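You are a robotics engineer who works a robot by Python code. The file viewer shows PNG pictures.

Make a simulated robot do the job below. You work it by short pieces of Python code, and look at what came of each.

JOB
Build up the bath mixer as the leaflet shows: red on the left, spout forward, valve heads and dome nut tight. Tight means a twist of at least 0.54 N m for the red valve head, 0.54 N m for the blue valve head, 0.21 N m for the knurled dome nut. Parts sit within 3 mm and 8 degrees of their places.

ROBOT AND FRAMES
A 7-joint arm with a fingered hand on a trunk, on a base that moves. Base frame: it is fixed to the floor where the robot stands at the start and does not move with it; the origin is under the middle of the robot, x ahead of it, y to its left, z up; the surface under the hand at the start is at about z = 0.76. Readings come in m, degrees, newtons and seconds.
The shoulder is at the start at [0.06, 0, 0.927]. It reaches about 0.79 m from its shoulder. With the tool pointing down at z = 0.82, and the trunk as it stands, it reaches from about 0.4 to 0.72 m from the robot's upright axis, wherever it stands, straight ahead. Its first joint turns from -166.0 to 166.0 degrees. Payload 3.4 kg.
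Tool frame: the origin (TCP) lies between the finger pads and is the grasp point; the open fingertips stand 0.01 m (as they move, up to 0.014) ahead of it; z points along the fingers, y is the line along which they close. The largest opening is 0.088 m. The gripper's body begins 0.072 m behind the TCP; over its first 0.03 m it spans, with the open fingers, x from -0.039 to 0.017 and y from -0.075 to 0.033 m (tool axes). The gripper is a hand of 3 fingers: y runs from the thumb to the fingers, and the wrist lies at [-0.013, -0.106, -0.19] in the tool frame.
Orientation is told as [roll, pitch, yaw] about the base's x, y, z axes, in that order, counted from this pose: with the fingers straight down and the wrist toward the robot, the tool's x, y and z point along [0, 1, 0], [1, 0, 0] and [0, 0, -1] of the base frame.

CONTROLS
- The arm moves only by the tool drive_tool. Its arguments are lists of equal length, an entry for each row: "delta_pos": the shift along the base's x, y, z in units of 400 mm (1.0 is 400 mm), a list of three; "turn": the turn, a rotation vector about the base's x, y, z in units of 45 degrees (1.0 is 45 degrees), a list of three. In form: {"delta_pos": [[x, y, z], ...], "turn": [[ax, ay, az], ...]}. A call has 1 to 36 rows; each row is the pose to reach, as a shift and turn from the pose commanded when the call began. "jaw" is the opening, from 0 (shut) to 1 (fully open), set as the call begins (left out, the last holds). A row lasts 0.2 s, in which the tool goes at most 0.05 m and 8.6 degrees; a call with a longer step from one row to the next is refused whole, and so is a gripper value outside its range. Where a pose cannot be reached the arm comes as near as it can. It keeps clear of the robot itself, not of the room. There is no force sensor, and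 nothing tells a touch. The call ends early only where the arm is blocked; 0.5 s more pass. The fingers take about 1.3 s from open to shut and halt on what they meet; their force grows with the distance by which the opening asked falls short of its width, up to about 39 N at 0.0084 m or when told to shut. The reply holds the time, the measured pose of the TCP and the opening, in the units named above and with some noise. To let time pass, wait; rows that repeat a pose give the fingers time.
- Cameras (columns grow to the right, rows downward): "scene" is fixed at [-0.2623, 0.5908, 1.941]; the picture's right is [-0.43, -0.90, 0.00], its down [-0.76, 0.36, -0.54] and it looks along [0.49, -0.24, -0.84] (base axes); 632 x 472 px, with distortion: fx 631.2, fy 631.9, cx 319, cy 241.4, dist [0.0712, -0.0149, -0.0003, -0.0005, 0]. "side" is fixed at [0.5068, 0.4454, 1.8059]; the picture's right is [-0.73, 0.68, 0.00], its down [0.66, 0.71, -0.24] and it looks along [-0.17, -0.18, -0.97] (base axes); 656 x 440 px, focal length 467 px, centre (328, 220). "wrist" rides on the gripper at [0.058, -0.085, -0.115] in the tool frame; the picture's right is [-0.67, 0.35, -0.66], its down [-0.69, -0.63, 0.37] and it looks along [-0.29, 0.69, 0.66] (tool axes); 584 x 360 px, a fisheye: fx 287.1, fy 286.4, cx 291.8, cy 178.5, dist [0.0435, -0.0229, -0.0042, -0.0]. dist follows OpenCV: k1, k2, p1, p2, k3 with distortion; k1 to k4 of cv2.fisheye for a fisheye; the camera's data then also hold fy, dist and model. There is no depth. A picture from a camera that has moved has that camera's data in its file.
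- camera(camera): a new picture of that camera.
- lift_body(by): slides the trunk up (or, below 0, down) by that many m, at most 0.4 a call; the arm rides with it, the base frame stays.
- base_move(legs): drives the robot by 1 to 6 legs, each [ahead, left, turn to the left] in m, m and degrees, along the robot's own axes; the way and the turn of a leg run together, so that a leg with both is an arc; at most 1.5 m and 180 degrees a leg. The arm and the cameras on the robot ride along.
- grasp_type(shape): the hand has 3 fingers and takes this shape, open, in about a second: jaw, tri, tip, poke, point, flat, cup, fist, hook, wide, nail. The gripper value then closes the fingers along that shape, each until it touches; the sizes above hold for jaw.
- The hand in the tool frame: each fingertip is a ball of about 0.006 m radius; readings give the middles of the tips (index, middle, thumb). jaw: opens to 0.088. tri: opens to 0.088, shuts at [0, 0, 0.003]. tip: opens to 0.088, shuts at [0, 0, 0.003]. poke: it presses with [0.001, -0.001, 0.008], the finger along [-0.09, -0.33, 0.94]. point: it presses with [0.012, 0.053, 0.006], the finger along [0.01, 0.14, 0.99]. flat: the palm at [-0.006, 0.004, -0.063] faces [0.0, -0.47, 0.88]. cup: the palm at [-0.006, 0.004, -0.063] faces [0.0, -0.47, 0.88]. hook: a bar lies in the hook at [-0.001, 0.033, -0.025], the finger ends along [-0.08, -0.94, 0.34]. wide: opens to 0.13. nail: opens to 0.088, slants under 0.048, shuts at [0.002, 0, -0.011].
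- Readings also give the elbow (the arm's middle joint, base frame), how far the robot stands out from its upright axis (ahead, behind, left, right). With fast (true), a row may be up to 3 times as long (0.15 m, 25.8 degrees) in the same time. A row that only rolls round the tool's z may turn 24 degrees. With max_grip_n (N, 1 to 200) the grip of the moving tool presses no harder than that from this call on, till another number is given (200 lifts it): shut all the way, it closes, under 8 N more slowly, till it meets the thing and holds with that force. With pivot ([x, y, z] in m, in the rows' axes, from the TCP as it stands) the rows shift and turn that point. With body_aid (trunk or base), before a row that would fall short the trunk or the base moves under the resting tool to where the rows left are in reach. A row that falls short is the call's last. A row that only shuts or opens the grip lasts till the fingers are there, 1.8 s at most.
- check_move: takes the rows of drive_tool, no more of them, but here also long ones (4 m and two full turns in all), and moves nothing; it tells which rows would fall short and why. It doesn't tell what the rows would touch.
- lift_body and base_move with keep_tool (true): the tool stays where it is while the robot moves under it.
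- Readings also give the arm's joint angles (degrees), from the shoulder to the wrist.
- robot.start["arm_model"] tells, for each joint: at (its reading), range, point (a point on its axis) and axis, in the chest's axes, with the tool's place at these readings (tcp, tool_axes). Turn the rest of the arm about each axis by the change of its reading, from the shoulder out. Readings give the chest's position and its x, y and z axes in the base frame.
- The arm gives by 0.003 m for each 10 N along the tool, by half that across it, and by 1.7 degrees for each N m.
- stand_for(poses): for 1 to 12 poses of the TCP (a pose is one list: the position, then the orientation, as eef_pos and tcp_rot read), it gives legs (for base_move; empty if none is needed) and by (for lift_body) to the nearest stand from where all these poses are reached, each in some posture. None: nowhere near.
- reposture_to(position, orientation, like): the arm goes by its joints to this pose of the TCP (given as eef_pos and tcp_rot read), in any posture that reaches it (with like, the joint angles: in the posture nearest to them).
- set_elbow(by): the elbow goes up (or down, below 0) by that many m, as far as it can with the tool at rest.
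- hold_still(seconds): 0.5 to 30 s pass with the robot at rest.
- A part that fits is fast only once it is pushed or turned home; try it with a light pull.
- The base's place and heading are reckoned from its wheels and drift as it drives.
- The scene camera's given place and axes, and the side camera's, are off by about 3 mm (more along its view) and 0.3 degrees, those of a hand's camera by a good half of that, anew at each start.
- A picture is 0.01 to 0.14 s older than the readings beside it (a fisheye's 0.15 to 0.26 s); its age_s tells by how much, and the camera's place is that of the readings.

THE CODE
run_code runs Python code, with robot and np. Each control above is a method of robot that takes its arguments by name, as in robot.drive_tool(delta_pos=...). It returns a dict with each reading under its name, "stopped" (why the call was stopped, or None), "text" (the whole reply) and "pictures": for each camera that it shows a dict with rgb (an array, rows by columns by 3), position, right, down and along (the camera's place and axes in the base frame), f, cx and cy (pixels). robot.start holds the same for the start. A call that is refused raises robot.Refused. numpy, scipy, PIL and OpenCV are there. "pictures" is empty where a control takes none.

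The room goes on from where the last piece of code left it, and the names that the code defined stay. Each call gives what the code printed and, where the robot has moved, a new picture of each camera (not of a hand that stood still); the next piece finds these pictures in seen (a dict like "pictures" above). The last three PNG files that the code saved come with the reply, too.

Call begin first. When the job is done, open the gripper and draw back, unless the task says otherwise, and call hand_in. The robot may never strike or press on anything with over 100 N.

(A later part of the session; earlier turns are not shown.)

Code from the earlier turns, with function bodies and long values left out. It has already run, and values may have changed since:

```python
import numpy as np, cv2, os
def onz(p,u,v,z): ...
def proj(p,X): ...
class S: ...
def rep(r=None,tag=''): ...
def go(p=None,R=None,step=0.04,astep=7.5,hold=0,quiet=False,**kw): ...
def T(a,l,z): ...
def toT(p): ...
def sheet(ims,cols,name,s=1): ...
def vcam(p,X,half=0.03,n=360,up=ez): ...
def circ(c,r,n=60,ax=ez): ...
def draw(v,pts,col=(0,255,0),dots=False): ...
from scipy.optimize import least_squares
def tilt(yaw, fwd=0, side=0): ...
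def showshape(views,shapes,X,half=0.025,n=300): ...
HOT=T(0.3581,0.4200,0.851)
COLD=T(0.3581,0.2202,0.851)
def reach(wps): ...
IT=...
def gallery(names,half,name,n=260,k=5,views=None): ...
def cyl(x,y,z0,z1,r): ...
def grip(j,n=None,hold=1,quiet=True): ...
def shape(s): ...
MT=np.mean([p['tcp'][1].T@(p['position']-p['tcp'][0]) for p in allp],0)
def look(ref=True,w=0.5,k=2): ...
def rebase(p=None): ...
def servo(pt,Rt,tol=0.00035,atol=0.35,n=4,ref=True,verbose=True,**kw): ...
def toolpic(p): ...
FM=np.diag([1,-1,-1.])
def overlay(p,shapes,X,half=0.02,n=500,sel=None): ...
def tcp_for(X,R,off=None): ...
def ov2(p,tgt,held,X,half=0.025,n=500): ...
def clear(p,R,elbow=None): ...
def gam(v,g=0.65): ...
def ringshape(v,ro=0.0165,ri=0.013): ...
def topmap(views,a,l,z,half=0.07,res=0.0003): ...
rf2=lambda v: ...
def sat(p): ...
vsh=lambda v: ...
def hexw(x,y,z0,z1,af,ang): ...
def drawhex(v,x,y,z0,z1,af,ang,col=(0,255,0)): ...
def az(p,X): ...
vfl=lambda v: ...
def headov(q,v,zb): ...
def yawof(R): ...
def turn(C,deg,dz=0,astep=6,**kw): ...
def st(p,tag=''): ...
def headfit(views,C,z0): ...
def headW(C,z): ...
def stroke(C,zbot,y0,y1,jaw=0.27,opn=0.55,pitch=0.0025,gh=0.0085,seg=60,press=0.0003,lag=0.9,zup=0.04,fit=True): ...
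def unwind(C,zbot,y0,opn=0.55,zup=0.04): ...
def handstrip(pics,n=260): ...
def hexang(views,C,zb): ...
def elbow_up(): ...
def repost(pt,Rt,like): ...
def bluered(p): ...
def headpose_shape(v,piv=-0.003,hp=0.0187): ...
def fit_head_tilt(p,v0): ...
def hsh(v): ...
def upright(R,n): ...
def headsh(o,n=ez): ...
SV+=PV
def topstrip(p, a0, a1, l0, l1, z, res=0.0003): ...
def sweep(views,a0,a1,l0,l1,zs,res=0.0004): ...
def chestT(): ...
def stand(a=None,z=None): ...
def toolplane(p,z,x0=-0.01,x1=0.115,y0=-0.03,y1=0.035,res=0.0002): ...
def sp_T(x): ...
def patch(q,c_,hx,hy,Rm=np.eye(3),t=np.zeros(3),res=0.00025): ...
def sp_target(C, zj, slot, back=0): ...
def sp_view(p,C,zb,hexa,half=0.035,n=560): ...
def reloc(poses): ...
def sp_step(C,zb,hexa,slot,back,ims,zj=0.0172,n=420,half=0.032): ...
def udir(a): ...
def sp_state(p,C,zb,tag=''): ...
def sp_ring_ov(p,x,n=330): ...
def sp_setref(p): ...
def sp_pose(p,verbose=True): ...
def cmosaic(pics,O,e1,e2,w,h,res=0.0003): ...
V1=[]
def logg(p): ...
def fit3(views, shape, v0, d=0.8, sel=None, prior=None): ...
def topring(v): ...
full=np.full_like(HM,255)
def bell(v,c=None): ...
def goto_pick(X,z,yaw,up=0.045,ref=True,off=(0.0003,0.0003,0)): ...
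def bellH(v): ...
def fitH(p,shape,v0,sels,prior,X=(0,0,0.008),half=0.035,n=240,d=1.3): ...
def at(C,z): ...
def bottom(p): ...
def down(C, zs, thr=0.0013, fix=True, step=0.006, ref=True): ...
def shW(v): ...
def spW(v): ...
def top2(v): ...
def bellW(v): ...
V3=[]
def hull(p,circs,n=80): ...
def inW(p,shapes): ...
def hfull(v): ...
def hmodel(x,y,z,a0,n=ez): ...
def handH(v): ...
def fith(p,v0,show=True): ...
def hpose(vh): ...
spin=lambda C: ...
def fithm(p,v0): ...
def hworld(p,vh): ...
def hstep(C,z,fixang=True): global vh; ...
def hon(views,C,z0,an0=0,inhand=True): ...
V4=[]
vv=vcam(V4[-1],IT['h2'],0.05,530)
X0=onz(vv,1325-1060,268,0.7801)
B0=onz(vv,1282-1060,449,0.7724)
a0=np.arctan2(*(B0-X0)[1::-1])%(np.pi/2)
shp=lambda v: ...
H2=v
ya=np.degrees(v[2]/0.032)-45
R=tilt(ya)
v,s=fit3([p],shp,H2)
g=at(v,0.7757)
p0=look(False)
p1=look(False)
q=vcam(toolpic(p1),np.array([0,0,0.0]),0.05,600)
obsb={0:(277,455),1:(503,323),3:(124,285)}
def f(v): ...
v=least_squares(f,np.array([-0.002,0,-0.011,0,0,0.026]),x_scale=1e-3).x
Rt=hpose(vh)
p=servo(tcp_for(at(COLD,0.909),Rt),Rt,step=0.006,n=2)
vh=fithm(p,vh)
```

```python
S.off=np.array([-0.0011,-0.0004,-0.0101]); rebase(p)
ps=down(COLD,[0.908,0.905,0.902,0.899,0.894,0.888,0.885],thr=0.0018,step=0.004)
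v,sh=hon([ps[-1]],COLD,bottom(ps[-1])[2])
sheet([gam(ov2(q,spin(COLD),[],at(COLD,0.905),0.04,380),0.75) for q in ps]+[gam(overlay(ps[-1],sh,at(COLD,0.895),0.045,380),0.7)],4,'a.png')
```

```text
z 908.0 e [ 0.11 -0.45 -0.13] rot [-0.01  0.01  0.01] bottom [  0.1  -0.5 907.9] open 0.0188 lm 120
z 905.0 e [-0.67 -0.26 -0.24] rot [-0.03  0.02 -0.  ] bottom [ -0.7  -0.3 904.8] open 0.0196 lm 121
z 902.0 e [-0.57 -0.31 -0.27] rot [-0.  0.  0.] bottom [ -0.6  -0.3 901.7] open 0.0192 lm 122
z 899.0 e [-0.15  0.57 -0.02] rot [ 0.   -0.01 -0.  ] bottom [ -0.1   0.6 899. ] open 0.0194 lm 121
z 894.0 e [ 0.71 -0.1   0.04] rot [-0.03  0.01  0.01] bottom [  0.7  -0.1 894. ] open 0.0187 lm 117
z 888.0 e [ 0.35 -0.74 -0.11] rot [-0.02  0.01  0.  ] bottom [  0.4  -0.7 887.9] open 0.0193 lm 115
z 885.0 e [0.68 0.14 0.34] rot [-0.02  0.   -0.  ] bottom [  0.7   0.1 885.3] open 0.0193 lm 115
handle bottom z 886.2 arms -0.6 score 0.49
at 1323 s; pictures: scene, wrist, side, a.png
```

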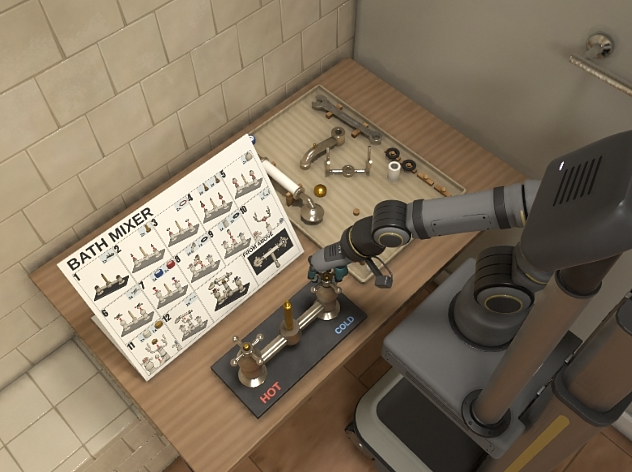

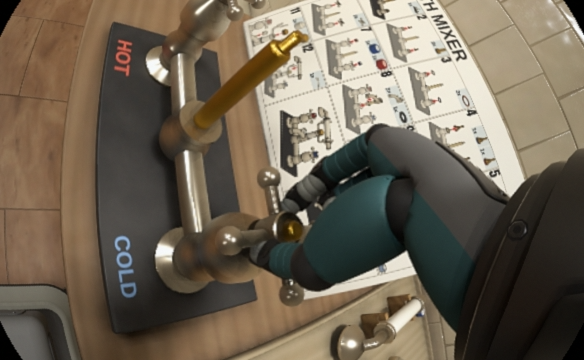

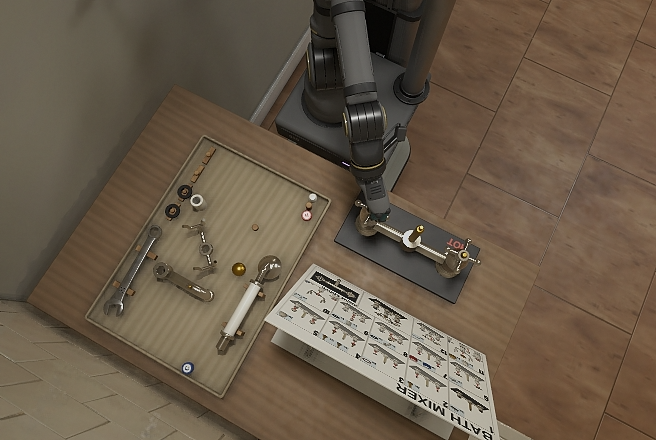

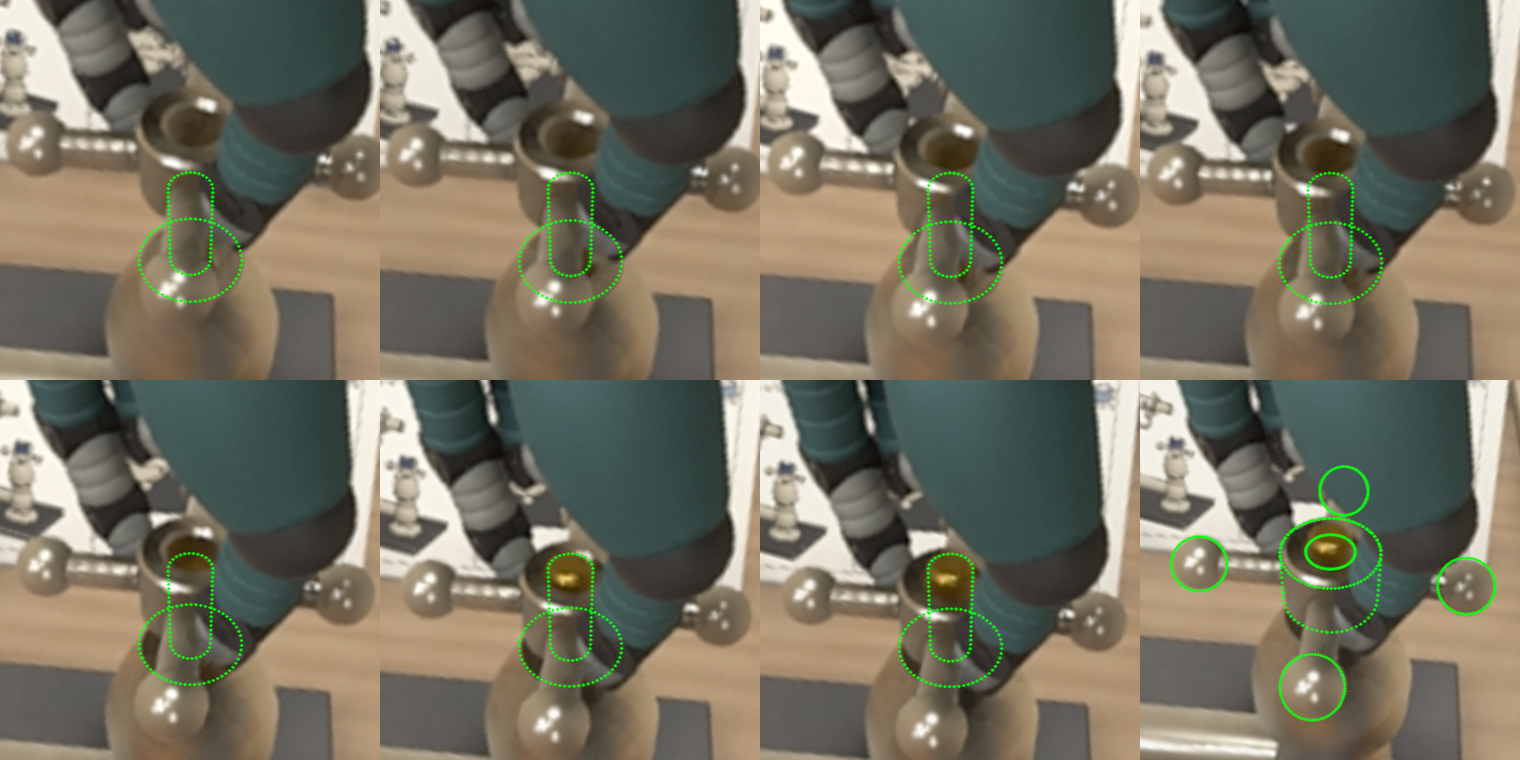

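```python
z0=S.p[2]-0.004
for dz in (0,-0.003,-0.005,-0.0005):
    go(at(S.p,z0+dz),quiet=True,step=0.003); p=look(); print('dz',dz,'e',((p['tool'][0]-S.p)*1000).round(2),'tool z %.1f'%(p['tool'][0][2]*1000),S.last['opening'],end=' '); v,sh=hon([p],COLD,0.881)
grip(0.16,4,hold=3); p=look(); hon([p],COLD,0.881)
grip(0.40,hold=2); p=look(); hon([p],COLD,0.881)
go(S.p+[0,0,0.05],step=0.008,quiet=True); vs=[look()]
go(R=tilt(100),quiet=True); vs.append(look())
v,sh=hon(vs,COLD,0.881)
sheet([gam(q,0.75) for q in showshape(vs,sh,at(COLD,0.888),0.05,500)],2,'a.png')
gallery(['red','blue','knob'],0.03,'b.png',n=300,k=4,views=SV+V1+V3+V4+[p0,p1])
```

```text
dz 0 e [0.14 0.14 0.83] tool z 891.8 0.0195 handle bottom z 883.2 arms -0.6 score 0.51
dz -0.003 e [0.14 0.   3.32] tool z 891.3 0.0196 handle bottom z 883.4 arms 0.2 score 0.50
dz -0.005 e [0.04 0.05 4.84] tool z 890.9 0.0197 handle bottom z 883.3 arms 0.1 score 0.50
dz -0.0005 e [-0.37  0.31  1.08] tool z 891.6 0.0194 handle bottom z 883.1 arms 0.7 score 0.48
handle bottom z 883.2 arms -4.3 score 0.49
handle bottom z 883.4 arms -2.8 score 0.47
handle bottom z 883.2 arms -3.1 score 0.42
at 1336 s; pictures: scene, wrist, side, a.png, b.png
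```

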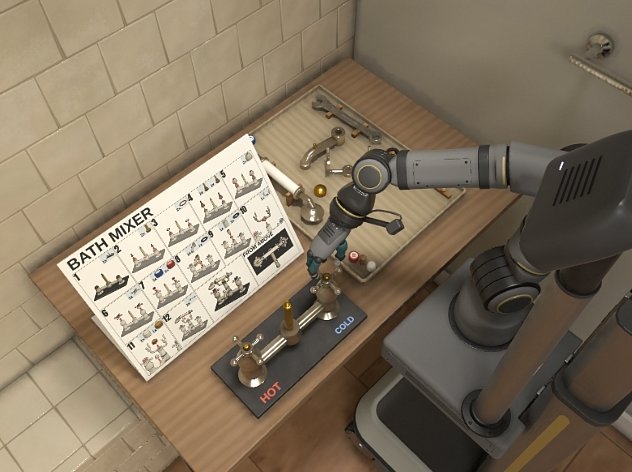

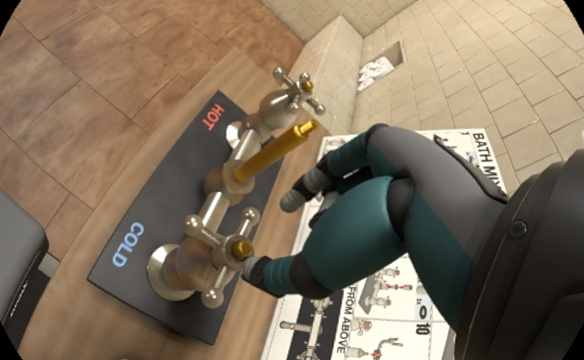

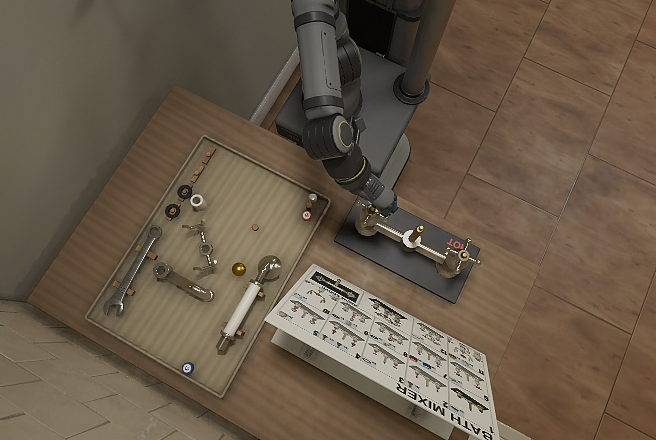

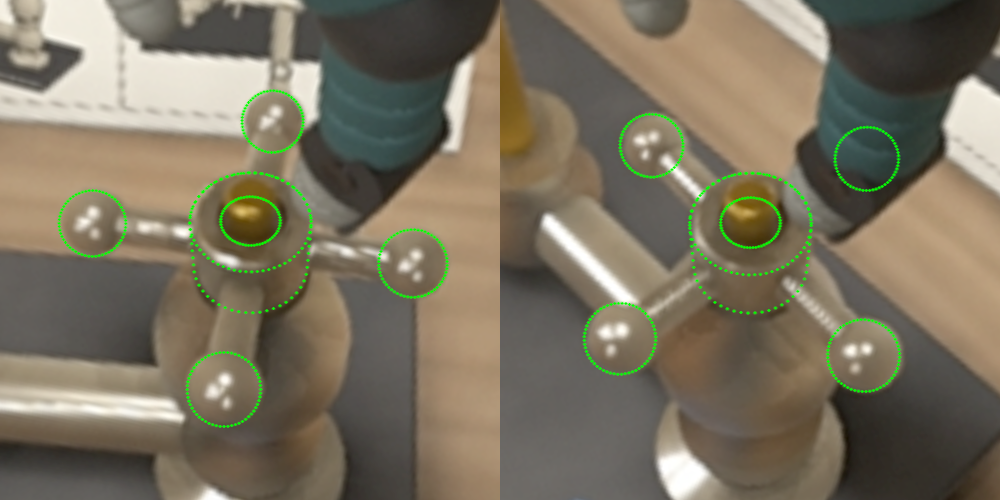

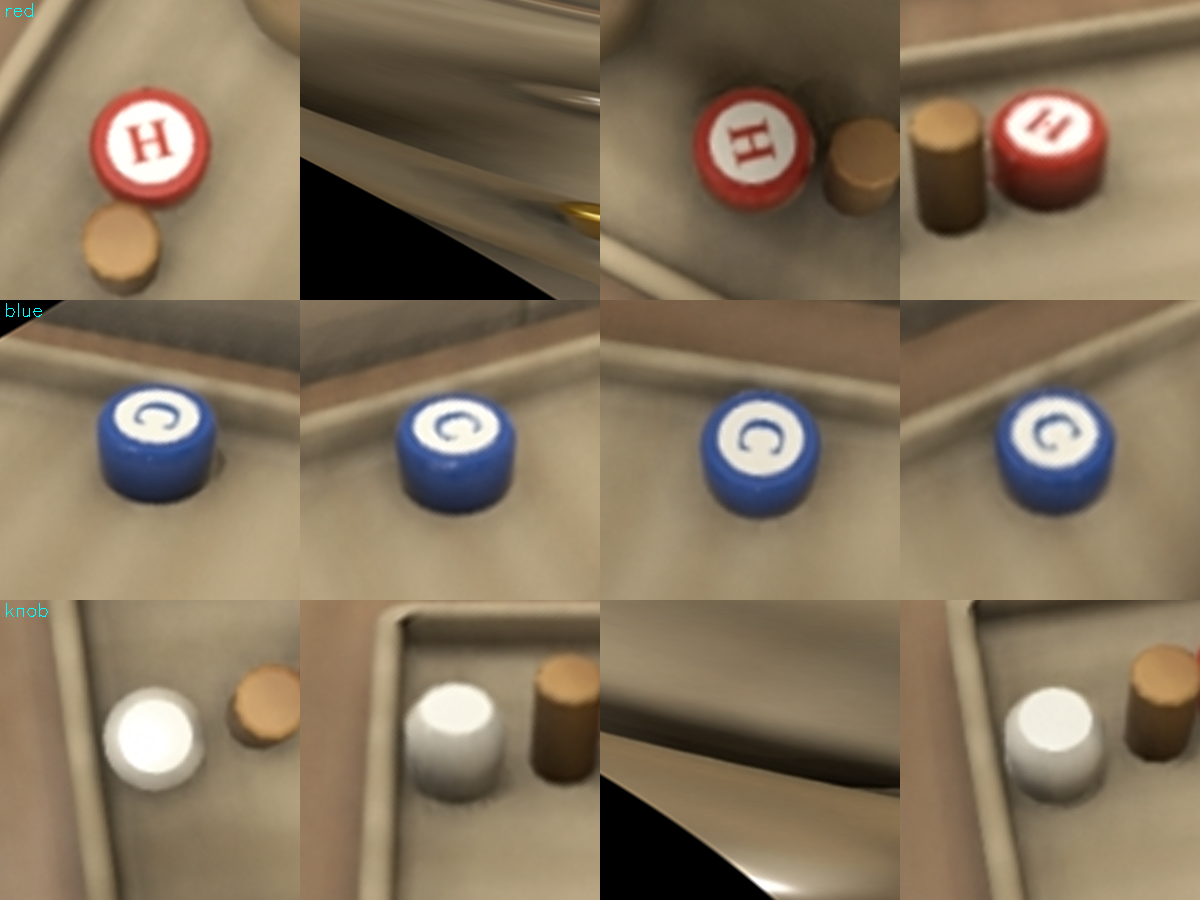

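```python
grip(0.3,200)
go(S.p+[0,0,0.03],quiet=True); go(T(0.44,0.15,0.97),tilt(105),quiet=True)
w1=(T(0.45,0.15,0.86),tilt(108,25)); w2=(T(0.45,0.225,0.835),tilt(108,25))
print(reach([w1,w2]),clear(*w1),clear(*w2), toT(w2[0]+w2[1]@MT))
go(*w1,quiet=True,step=0.02); pa=look(); go(*w2,quiet=True,step=0.015); pb=look(); print(pa['nlm'],pb['nlm'],S.last['elbow'])
def lines(v,C,zs,r=0.012):
    for z in zs: draw(v,circ(at(C,z),r,24),dots=True)
    return v
sheet([gam(vcam(pb,at(COLD,0.875),0.045,750),0.75),lines(gam(vcam(pb,at(COLD,0.875),0.045,750),0.75),COLD,[0.881,0.8961])],2,'a.png')
```

```text
(True, 'every row is in reach\nfingertips at the last pose, as now bent (base frame): [[0.346, 0.376, 0.841], [0.365, 0.342, 0.87], [0.357, 0.343, 0.824]]') {'cam': np.float64(0.186), 'wrist': np.float64(0.171), 'body': np.float64(0.095), 'fore': np.float64(0.181), 'tips': np.float64(0.083)} {'cam': np.float64(0.142), 'wrist': np.float64(0.109), 'body': np.float64(0.058), 'fore': np.float64(0.119), 'tips': np.float64(0.058)} [0.3909 0.1031 0.9014]
9 10 [0.1834, 0.1413, 1.1597]
at 1344 s; pictures: scene, wrist, side, a.png
```

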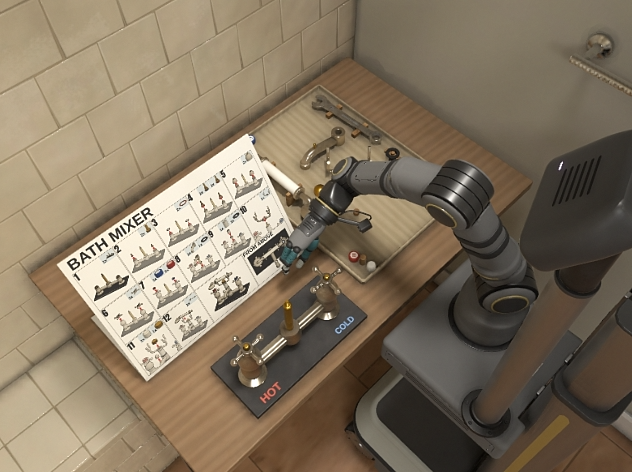

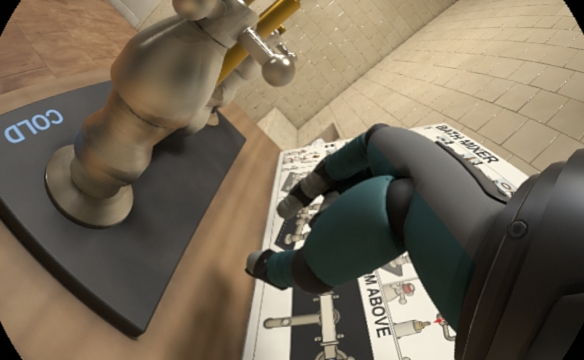

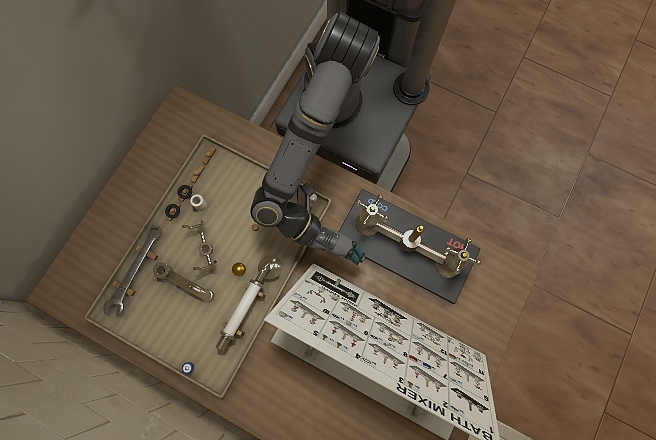

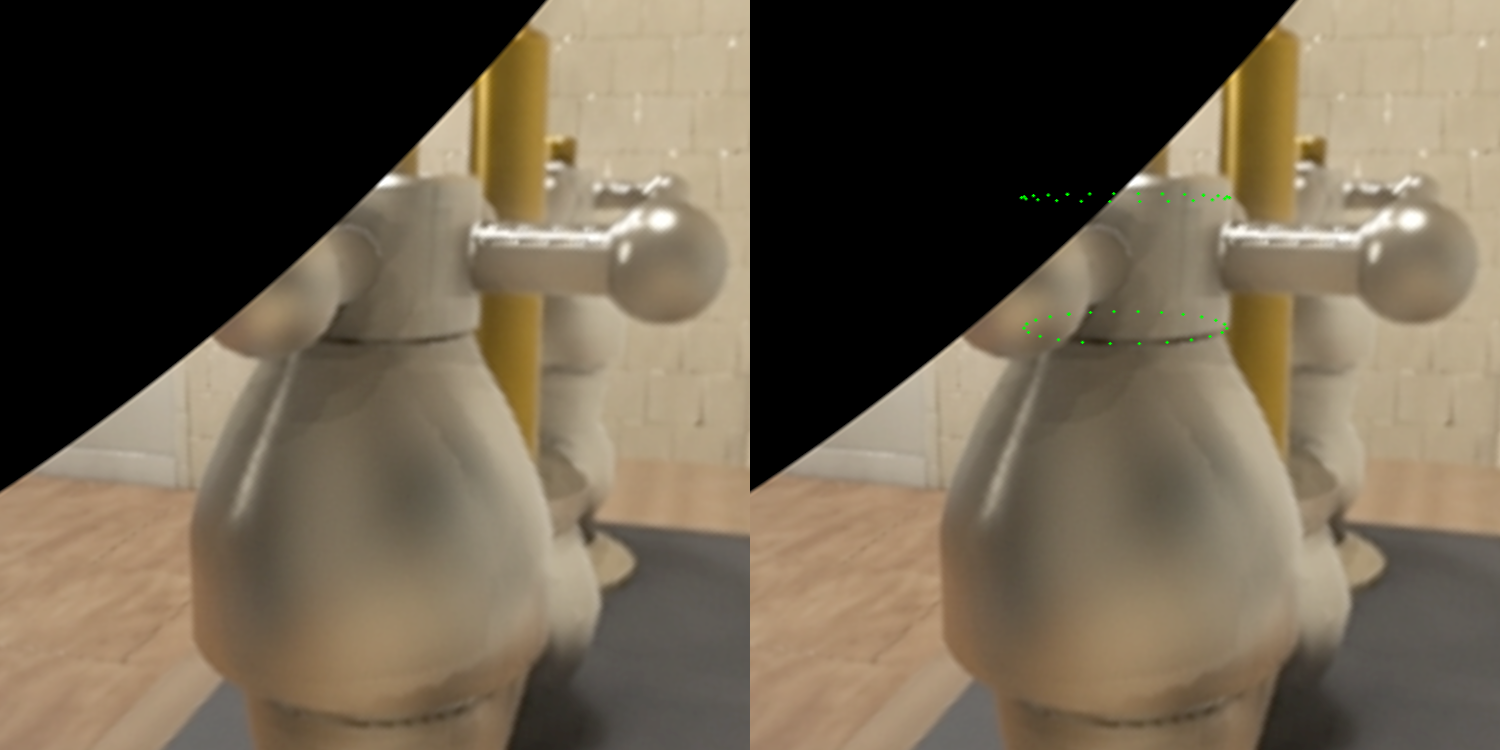

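```python
go(*w1,quiet=True,step=0.02); go(T(0.43,0.09,0.88),tilt(100),quiet=True); shape('tri'); grip(0.36)
V5=[]
for w in [(T(0.406,0.0887,0.84),tilt(125)),(T(0.406,0.0887,0.825),tilt(100))]:
    print(reach([w])[0],clear(*w)); go(*w,quiet=True); V5.append(look()); print(V5[-1]['nlm'],S.last['joint angles']); V5[-1]['mask']=full
def capW(v): return [cyl(v[0],v[1],0.765,v[2],v[3]),[((v[0],v[1],v[2]+0.0007),v[4])]]
v,s=fit3(V5+[V1[2]],capW,[IT['red'][0],IT['red'][1],0.777,0.0115,0.0088]); print(v*1000,toT(at(v,0)),s); RC_=v
sheet([gam(q,0.75) for q in showshape(V5,capW(v),at(v,0.772),0.035,460)]+topmap([V5[-1]],0.395,0.085,0.778,0.046,0.0002),3,'a.png')
sheet(topmap([V4[0],V4[2],p1],0.8165,0.027,0.778,0.04,0.0002),3,'b.png')
```

```text
True {'cam': np.float64(0.229), 'wrist': np.float64(0.181), 'body': np.float64(0.131), 'fore': np.float64(0.191), 'tips': np.float64(0.126)}
9 [-54.1, 9.4, -58.6, 120.3, 43.7, 76.2, -130.7]
True {'cam': np.float64(0.237), 'wrist': np.float64(0.211), 'body': np.float64(0.14), 'fore': np.float64(0.221), 'tips': np.float64(0.096)}
53 [-55.8, -3.2, -58.8, 131.6, 43.3, 55.3, -111.7]
[355.7552 214.0842 776.4086  11.4586   8.5445] [0.4056 0.0887 0.    ] 0.8057479
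at 1353 s; pictures: scene, wrist, side, a.png, b.png
```

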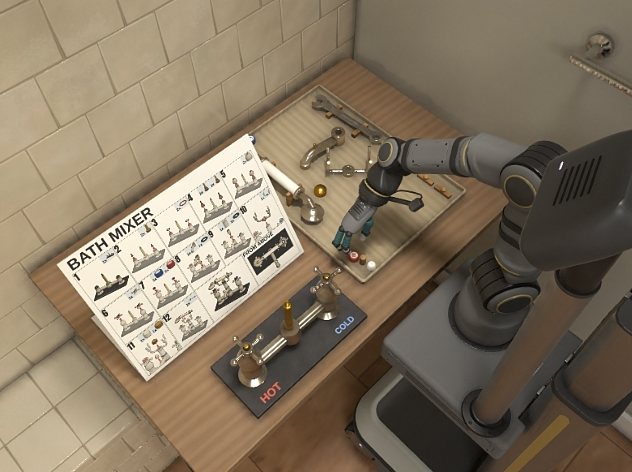

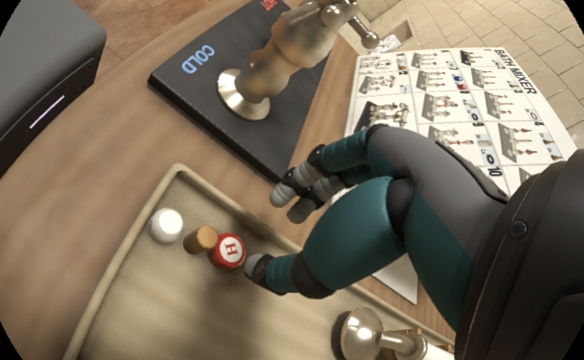

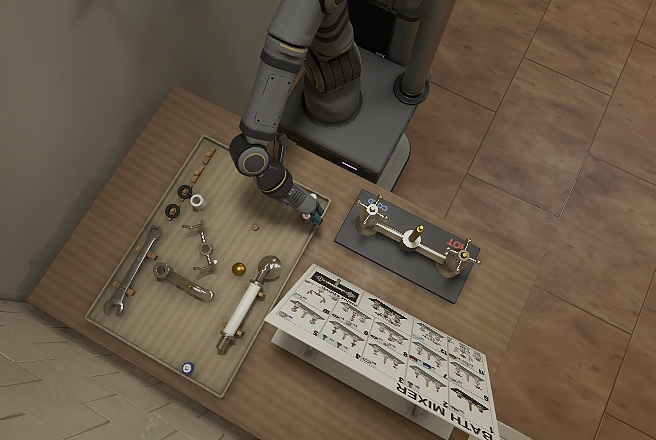

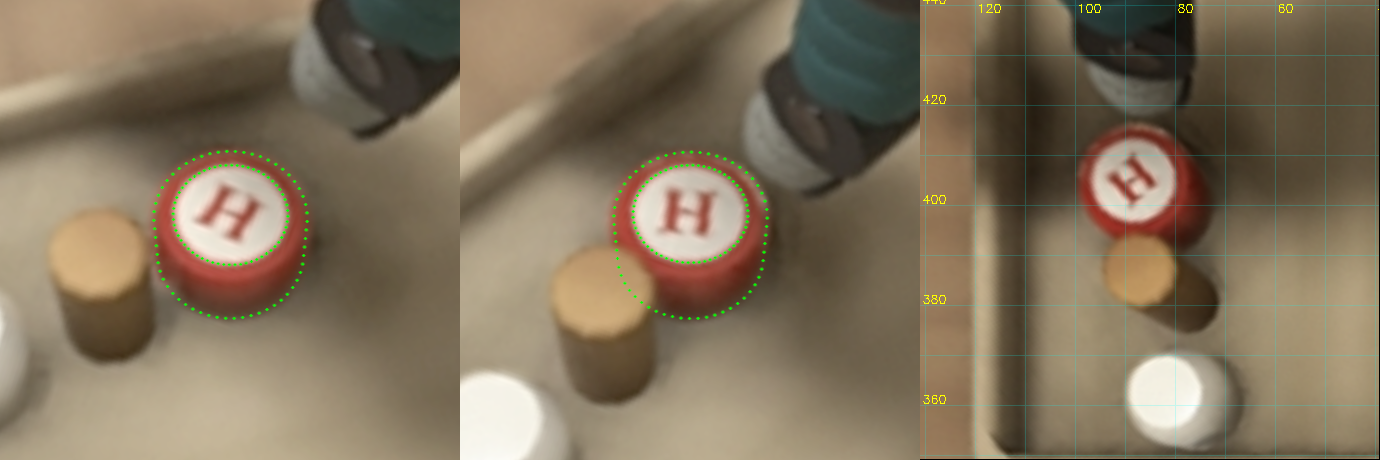

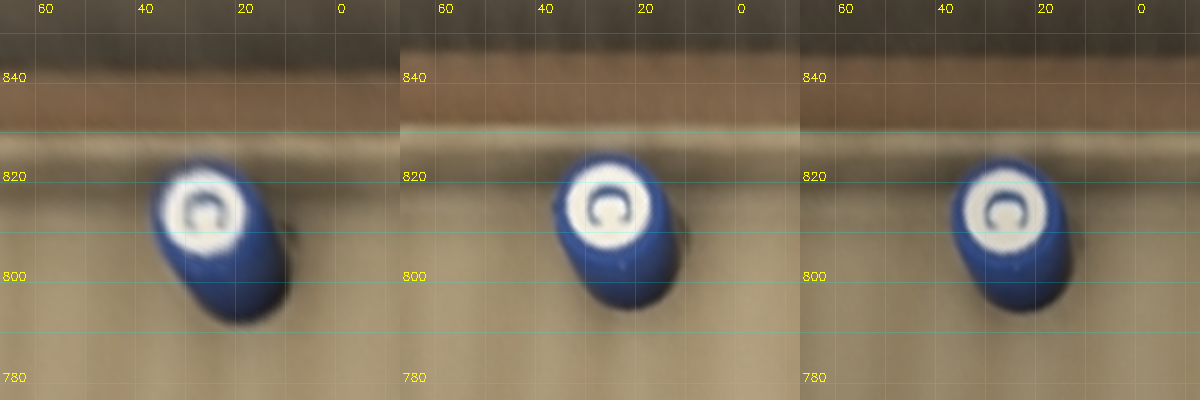

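```python
grip(0.33,hold=2)
def pick_at(X,z,yaw,ref=True,off=(0,0,0),R=None,ups=(0.02,0.008)):
    R=tilt(yaw) if R is None else R; g=np.array([X[0],X[1],z])-R@np.array(off)
    p=servo(g+[0,0,ups[0]],R,n=2,step=0.012,tol=0.0006,ref=ref); rebase(p)
    for u in ups[1:]:
        go(g+[0,0,u],R,quiet=True,step=0.006); p=look(ref); print('  above',((p['tool'][0]-g)*1000).round(2)); rebase(p)
    go(g,R,quiet=True,step=0.004); p=look(ref); e=p['tool'][0]-g; print('at pick',(e*1000).round(2))
    if np.linalg.norm(e[:2])>0.001 or e[2]<-0.001:
        S.p=S.p+np.array([e[0],e[1],min(e[2],0)]); go(g,R,quiet=True); p=look(ref); print('at pick',((p['tool'][0]-g)*1000).round(2))
    return p
p=pick_at(RC_,0.7747,103,off=(0.0002,0.0008,0))
grip(0.13,18,hold=2); p0=look(); print(S.last['opening'],S.last['fingertips'],((p0['tool'][0]-S.p)*1000).round(2))
go(S.p+[0,0,0.02],step=0.006,quiet=True); go(S.p+[0,0,0.04],step=0.02,quiet=True); p1=look(); print(S.last['opening'])
tp,tR=p0['tool']; o0=FM@tR.T@(at(RC_,0.765)-tp); print(o0*1000)
def capH(v):
    n=np.array([v[3],v[4],0.02]); n/=np.linalg.norm(n); o=np.array(v[:3])
    return [[(o,0.0115,n),(o+0.0114*n,0.0115,n)],[(o+0.0121*n,0.00855,n)]]
vh0=np.r_[o0,0,0]
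sheet([gam(q,0.7) for q in showshape([toolpic(p) for p in (p0,p1)],capH(vh0),np.array([0,0,0.0]),0.028,600)],2,'a.png')
```

```text
servo [-0.09 -1.   -0.12] [-0.18 -0.39 -0.07] 48
 servo [ 0.81 -0.49  0.21] [ 0.01  0.12 -0.04] 48
  above [0.56 0.08 8.55]
at pick [ 0.84 -1.24  3.11]
at pick [ 1.2  -1.37  3.34]
0.0173 [[0.008, 0.0127, 0.0025], [-0.0071, 0.0148, 0.0021], [0.0003, -0.0152, 0.0017]] [ 0.53 -0.01  2.95]
0.017
[  0.7729  -0.8354 -12.6488]
at 1364 s; pictures: scene, wrist, side, a.png
```

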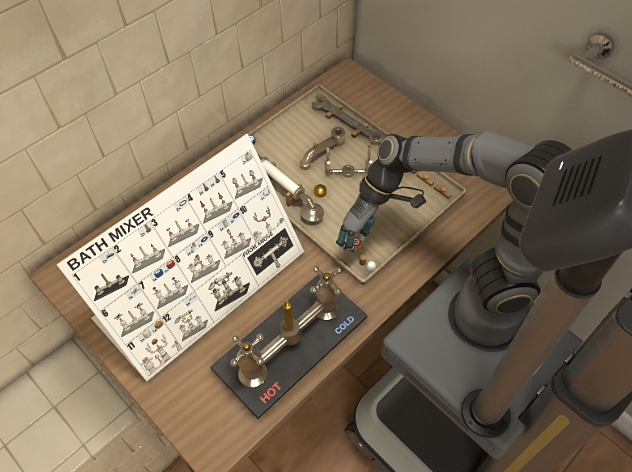

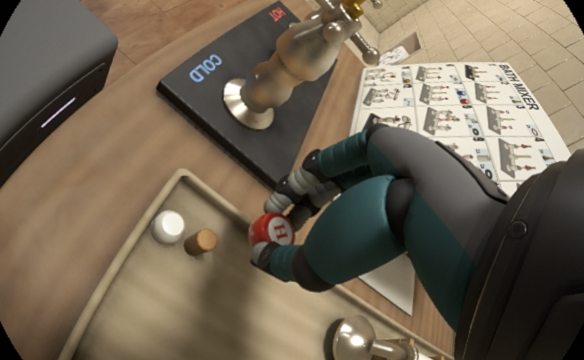

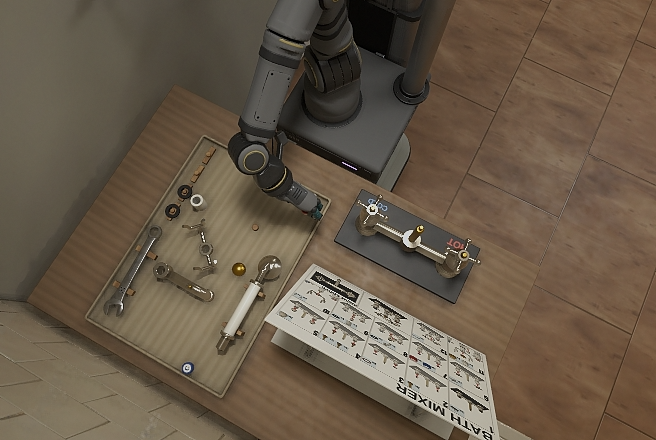

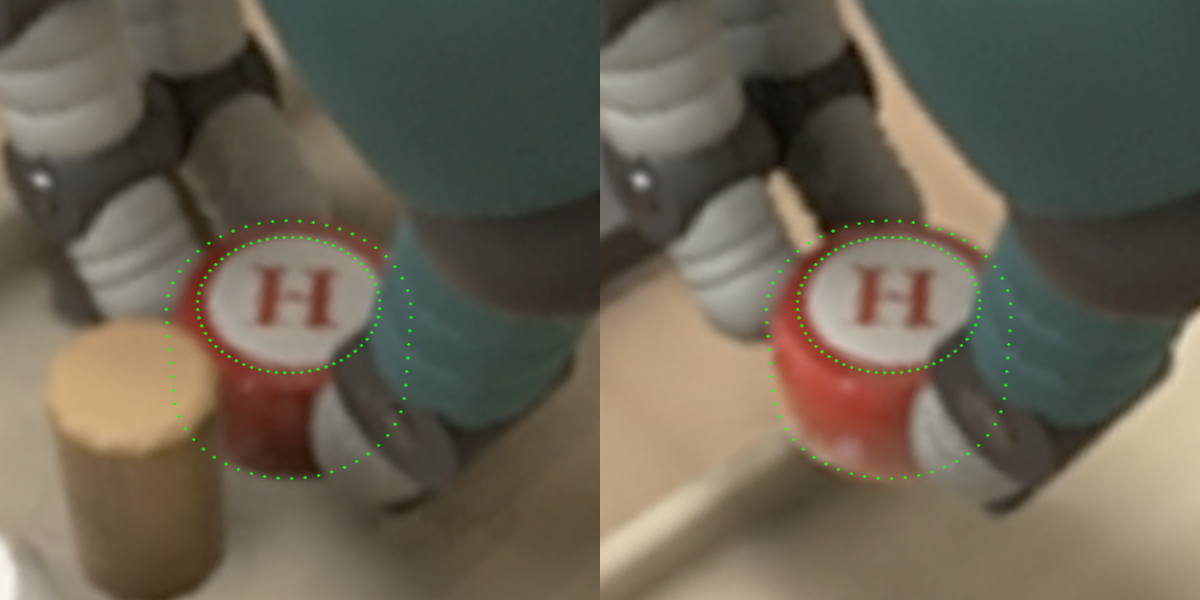

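```python
SELC=[(80,270),(75,350)]
def fitc(p,v0,shape=capH,sels=SELC,prior=[1.5,1.5,1.5,3,3],half=0.028,tag='cap'):
    v,s=fitH(p,shape,v0,sels,prior,X=(0,0,0),half=half,n=220,d=1.4); print(tag,(v[:3]*1000).round(2),'tilt',np.degrees(v[3:5]/0.02).round(1),round(float(s),3),'open',S.last['opening']); return v
vc=fitc(p1,vh0)
go(T(0.41,0.09,0.985),tilt(85),quiet=True,step=0.03); p=look(); vc=fitc(p,vc)
for w in [(T(0.40,0.25,0.99),tilt(65)),(T(0.3581,0.42,0.97),tilt(60))]: go(*w,quiet=True,step=0.03)
p=look(); vc=fitc(p,vc); S.off=vc[:3].copy(); Rt=tilt(60)
p=servo(tcp_for(at(HOT,0.911),Rt),Rt,step=0.015,n=3); vc=fitc(p,vc)
spin2=lambda C:[cyl(C[0],C[1],0.898,0.9055,0.0047),[(at(C,0.898),0.0116)]]
sheet([gam(ov2(p,spin2(HOT),capH(vc),at(HOT,0.908),0.035,700),0.75)],1,'a.png')
```

```text
cap [  0.36  -0.23 -12.69] tilt [-0.8 -2.5] 0.539 open 0.017
cap [  0.66  -0.39 -12.46] tilt [-1.4 -3. ] 0.574 open 0.0159
cap [ -0.38   0.07 -12.57] tilt [-0.9 -3.2] 0.576 open 0.0158
 servo [ 0.8   0.84 -0.24] [-0.17 -0.05 -0.37] 41
 servo [-0.52  0.07  0.26] [ 0.3  -0.18  0.13] 42
 servo [-0.15  0.42  0.15] [-0.1   0.13  0.13] 41
cap [ -0.35   0.31 -12.28] tilt [ 1.9 -4.3] 0.577 open 0.0158
at 1376 s; pictures: scene, wrist, side, a.png
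```

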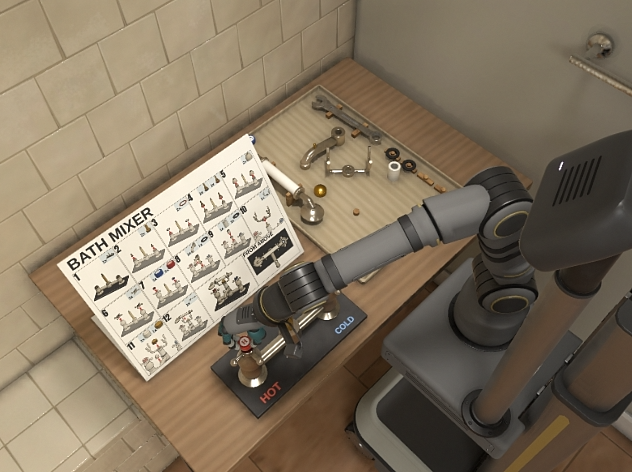

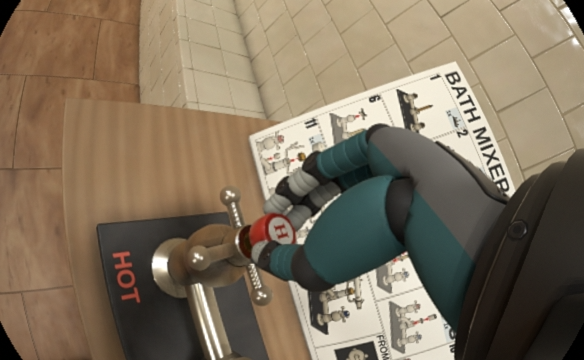

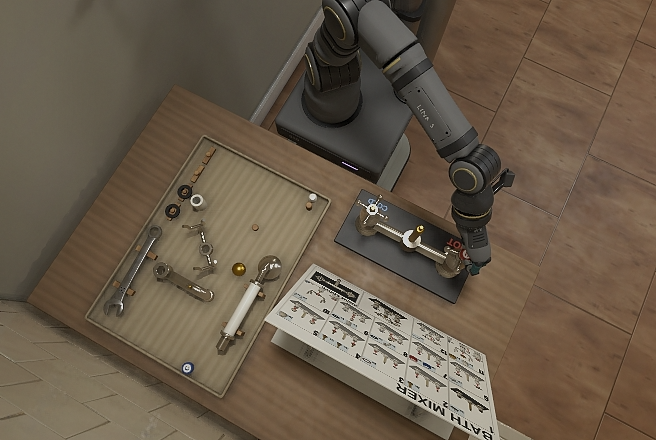

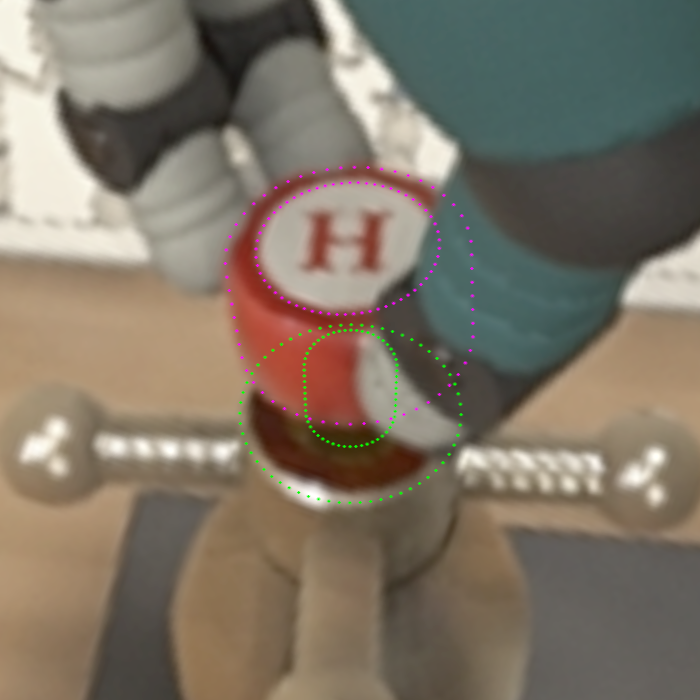

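```python
S.off=np.array([-0.0002,0.0002,-0.0124]); rebase(p); go(tcp_for(at(HOT,0.909),tilt(56)),tilt(56),quiet=True); p=look(); rebase(p)
ps=down(HOT,[0.9065,0.904,0.9015,0.899,0.897,0.895,0.893],thr=0.003,step=0.004)
for q in ps: vc=fitc(q,vc)
sheet([gam(ov2(q,spin2(HOT),[],at(HOT,0.905),0.03,380),0.75) for q in ps],4,'a.png')
```

```text
z 906.5 e [-0.19  0.52  0.96] rot [0.   0.02 0.02] bottom [ -0.2   0.5 907.5] open 0.0158 lm 49
z 904.0 e [-0.85 -0.17  0.8 ] rot [-0.02  0.03  0.01] bottom [ -0.9  -0.2 904.8] open 0.0157 lm 53
z 901.5 e [-1.13  0.16  1.36] rot [-0.03  0.04 -0.  ] bottom [ -1.1   0.2 902.9] open 0.0157 lm 50
z 899.0 e [-0.75 -0.24  2.06] rot [0.02 0.04 0.01] bottom [ -0.8  -0.2 901.1] open 0.0157 lm 54
z 897.0 e [-1.19 -0.    3.53] rot [ 0.15 -0.12  0.05] bottom [ -1.2   0.  900.5] open 0.0157 lm 52
contact
cap [ -0.32   0.44 -12.03] tilt [ 1.7 -4.9] 0.58 open 0.0157
cap [ -0.29   0.73 -11.89] tilt [ 1.7 -5.2] 0.577 open 0.0157
cap [ -0.89   0.91 -11.82] tilt [ 3.2 -6.1] 0.566 open 0.0157
cap [ -0.81   0.92 -11.6 ] tilt [ 3.1 -6.4] 0.567 open 0.0157
cap [ -0.82   0.78 -11.33] tilt [ 1.3 -4.2] 0.573 open 0.0157
at 1383 s; pictures: scene, wrist, side, a.png
```

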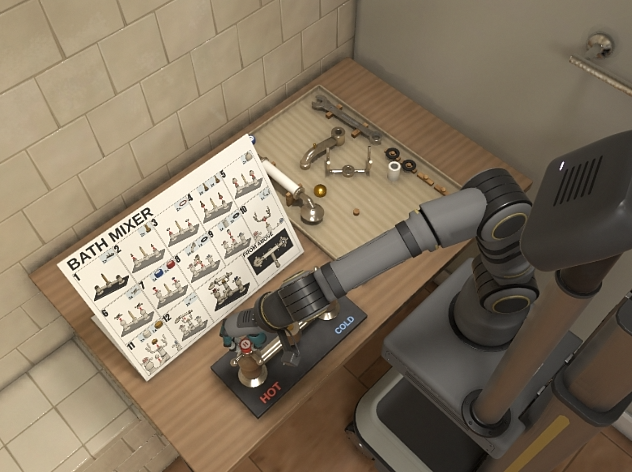

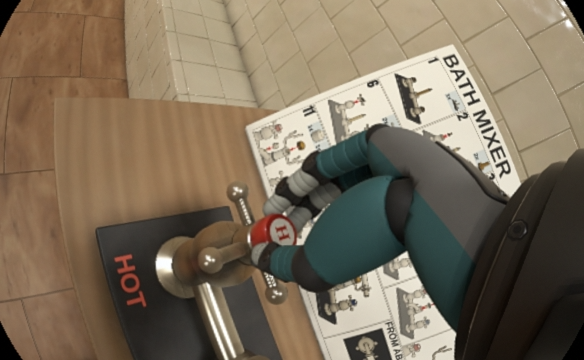

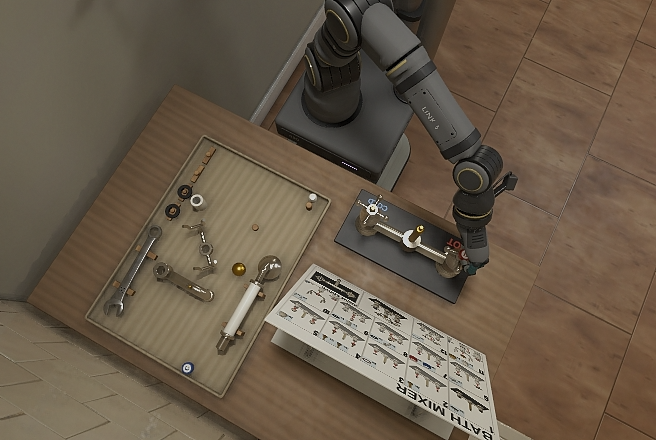

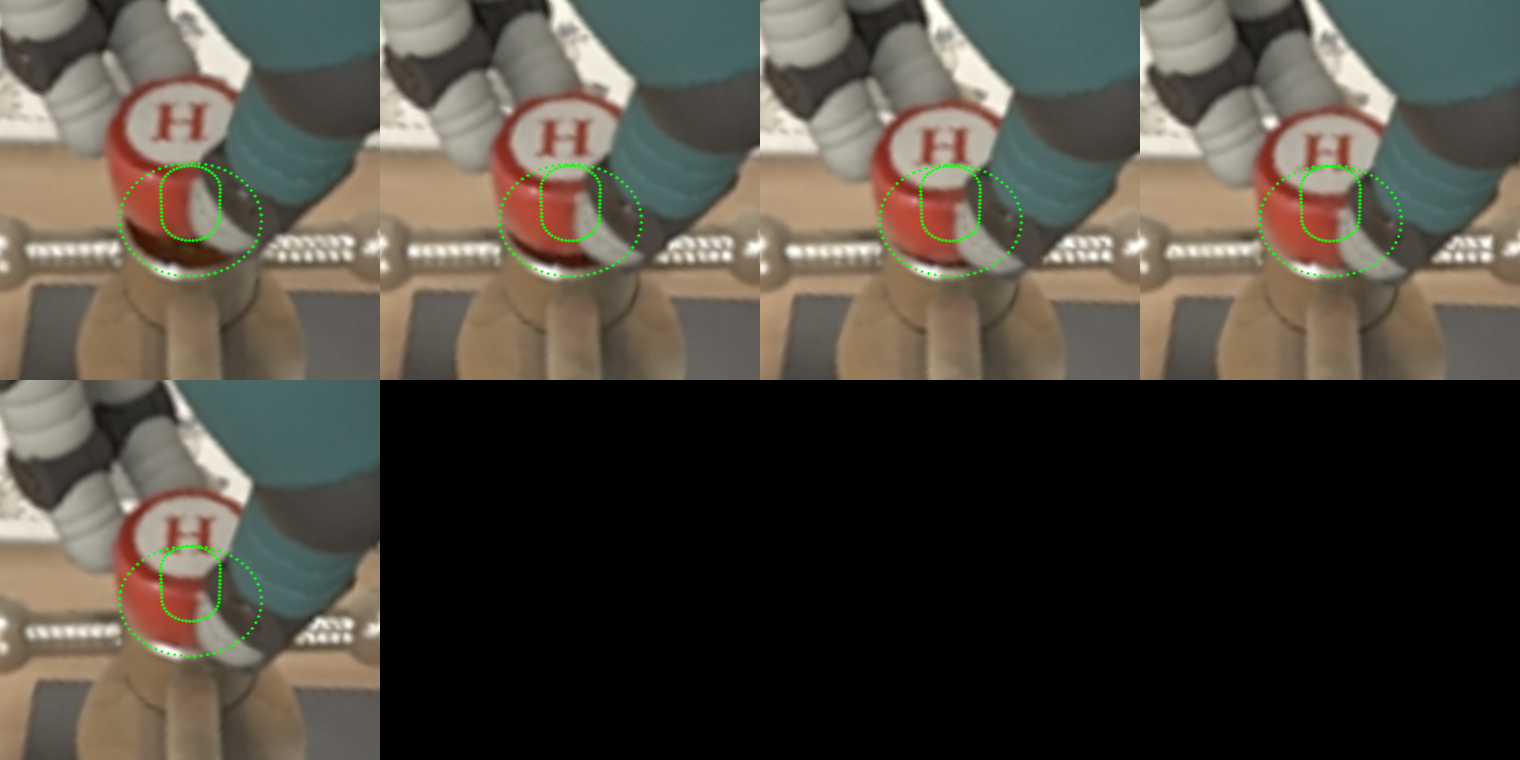

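```python
pp=[]
for z in (0.895,0.893,0.891):
    go(at(S.p,tcp_for(at(HOT,z),S.R)[2]),quiet=True,step=0.003); p=look(); st(p,'z %.1f'%(z*1000)); vc=fitc(p,vc); pp.append(p)
    tp,tR=p['tool']; print('    cap bottom',((tp+tR@FM@vc[:3]-at(HOT,0))*1000).round(1))
sheet([gam(vcam(q,at(HOT,0.903),0.025,500),0.75) for q in pp],3,'a.png')
```

```text
z 895.0 yaw 55.8 e [-1.16  0.22  5.08] rot [ 0.21 -0.15  0.09] bottom z 900.1 open 0.0157 lm 51
cap [ -0.99   0.74 -11.13] tilt [ 1.2 -3.8] 0.571 open 0.0157
    cap bottom [ -0.8  -0.6 901.4]
z 893.0 yaw 55.8 e [-1.23  0.11  6.46] rot [ 0.41 -0.23  0.13] bottom z 899.5 open 0.0158 lm 50
cap [ -1.22   0.52 -10.81] tilt [ 1.8 -4.5] 0.569 open 0.0158
    cap bottom [ -0.5  -0.7 901.1]
z 891.0 yaw 55.8 e [-1.17  0.4   7.96] rot [ 0.46 -0.22  0.14] bottom z 899.0 open 0.0157 lm 50
cap [ -1.57   0.44 -10.5 ] tilt [ 2.1 -4.5] 0.569 open 0.0157
    cap bottom [ -0.1  -0.5 900.9]
at 1386 s; pictures: scene, wrist, side, a.png
```

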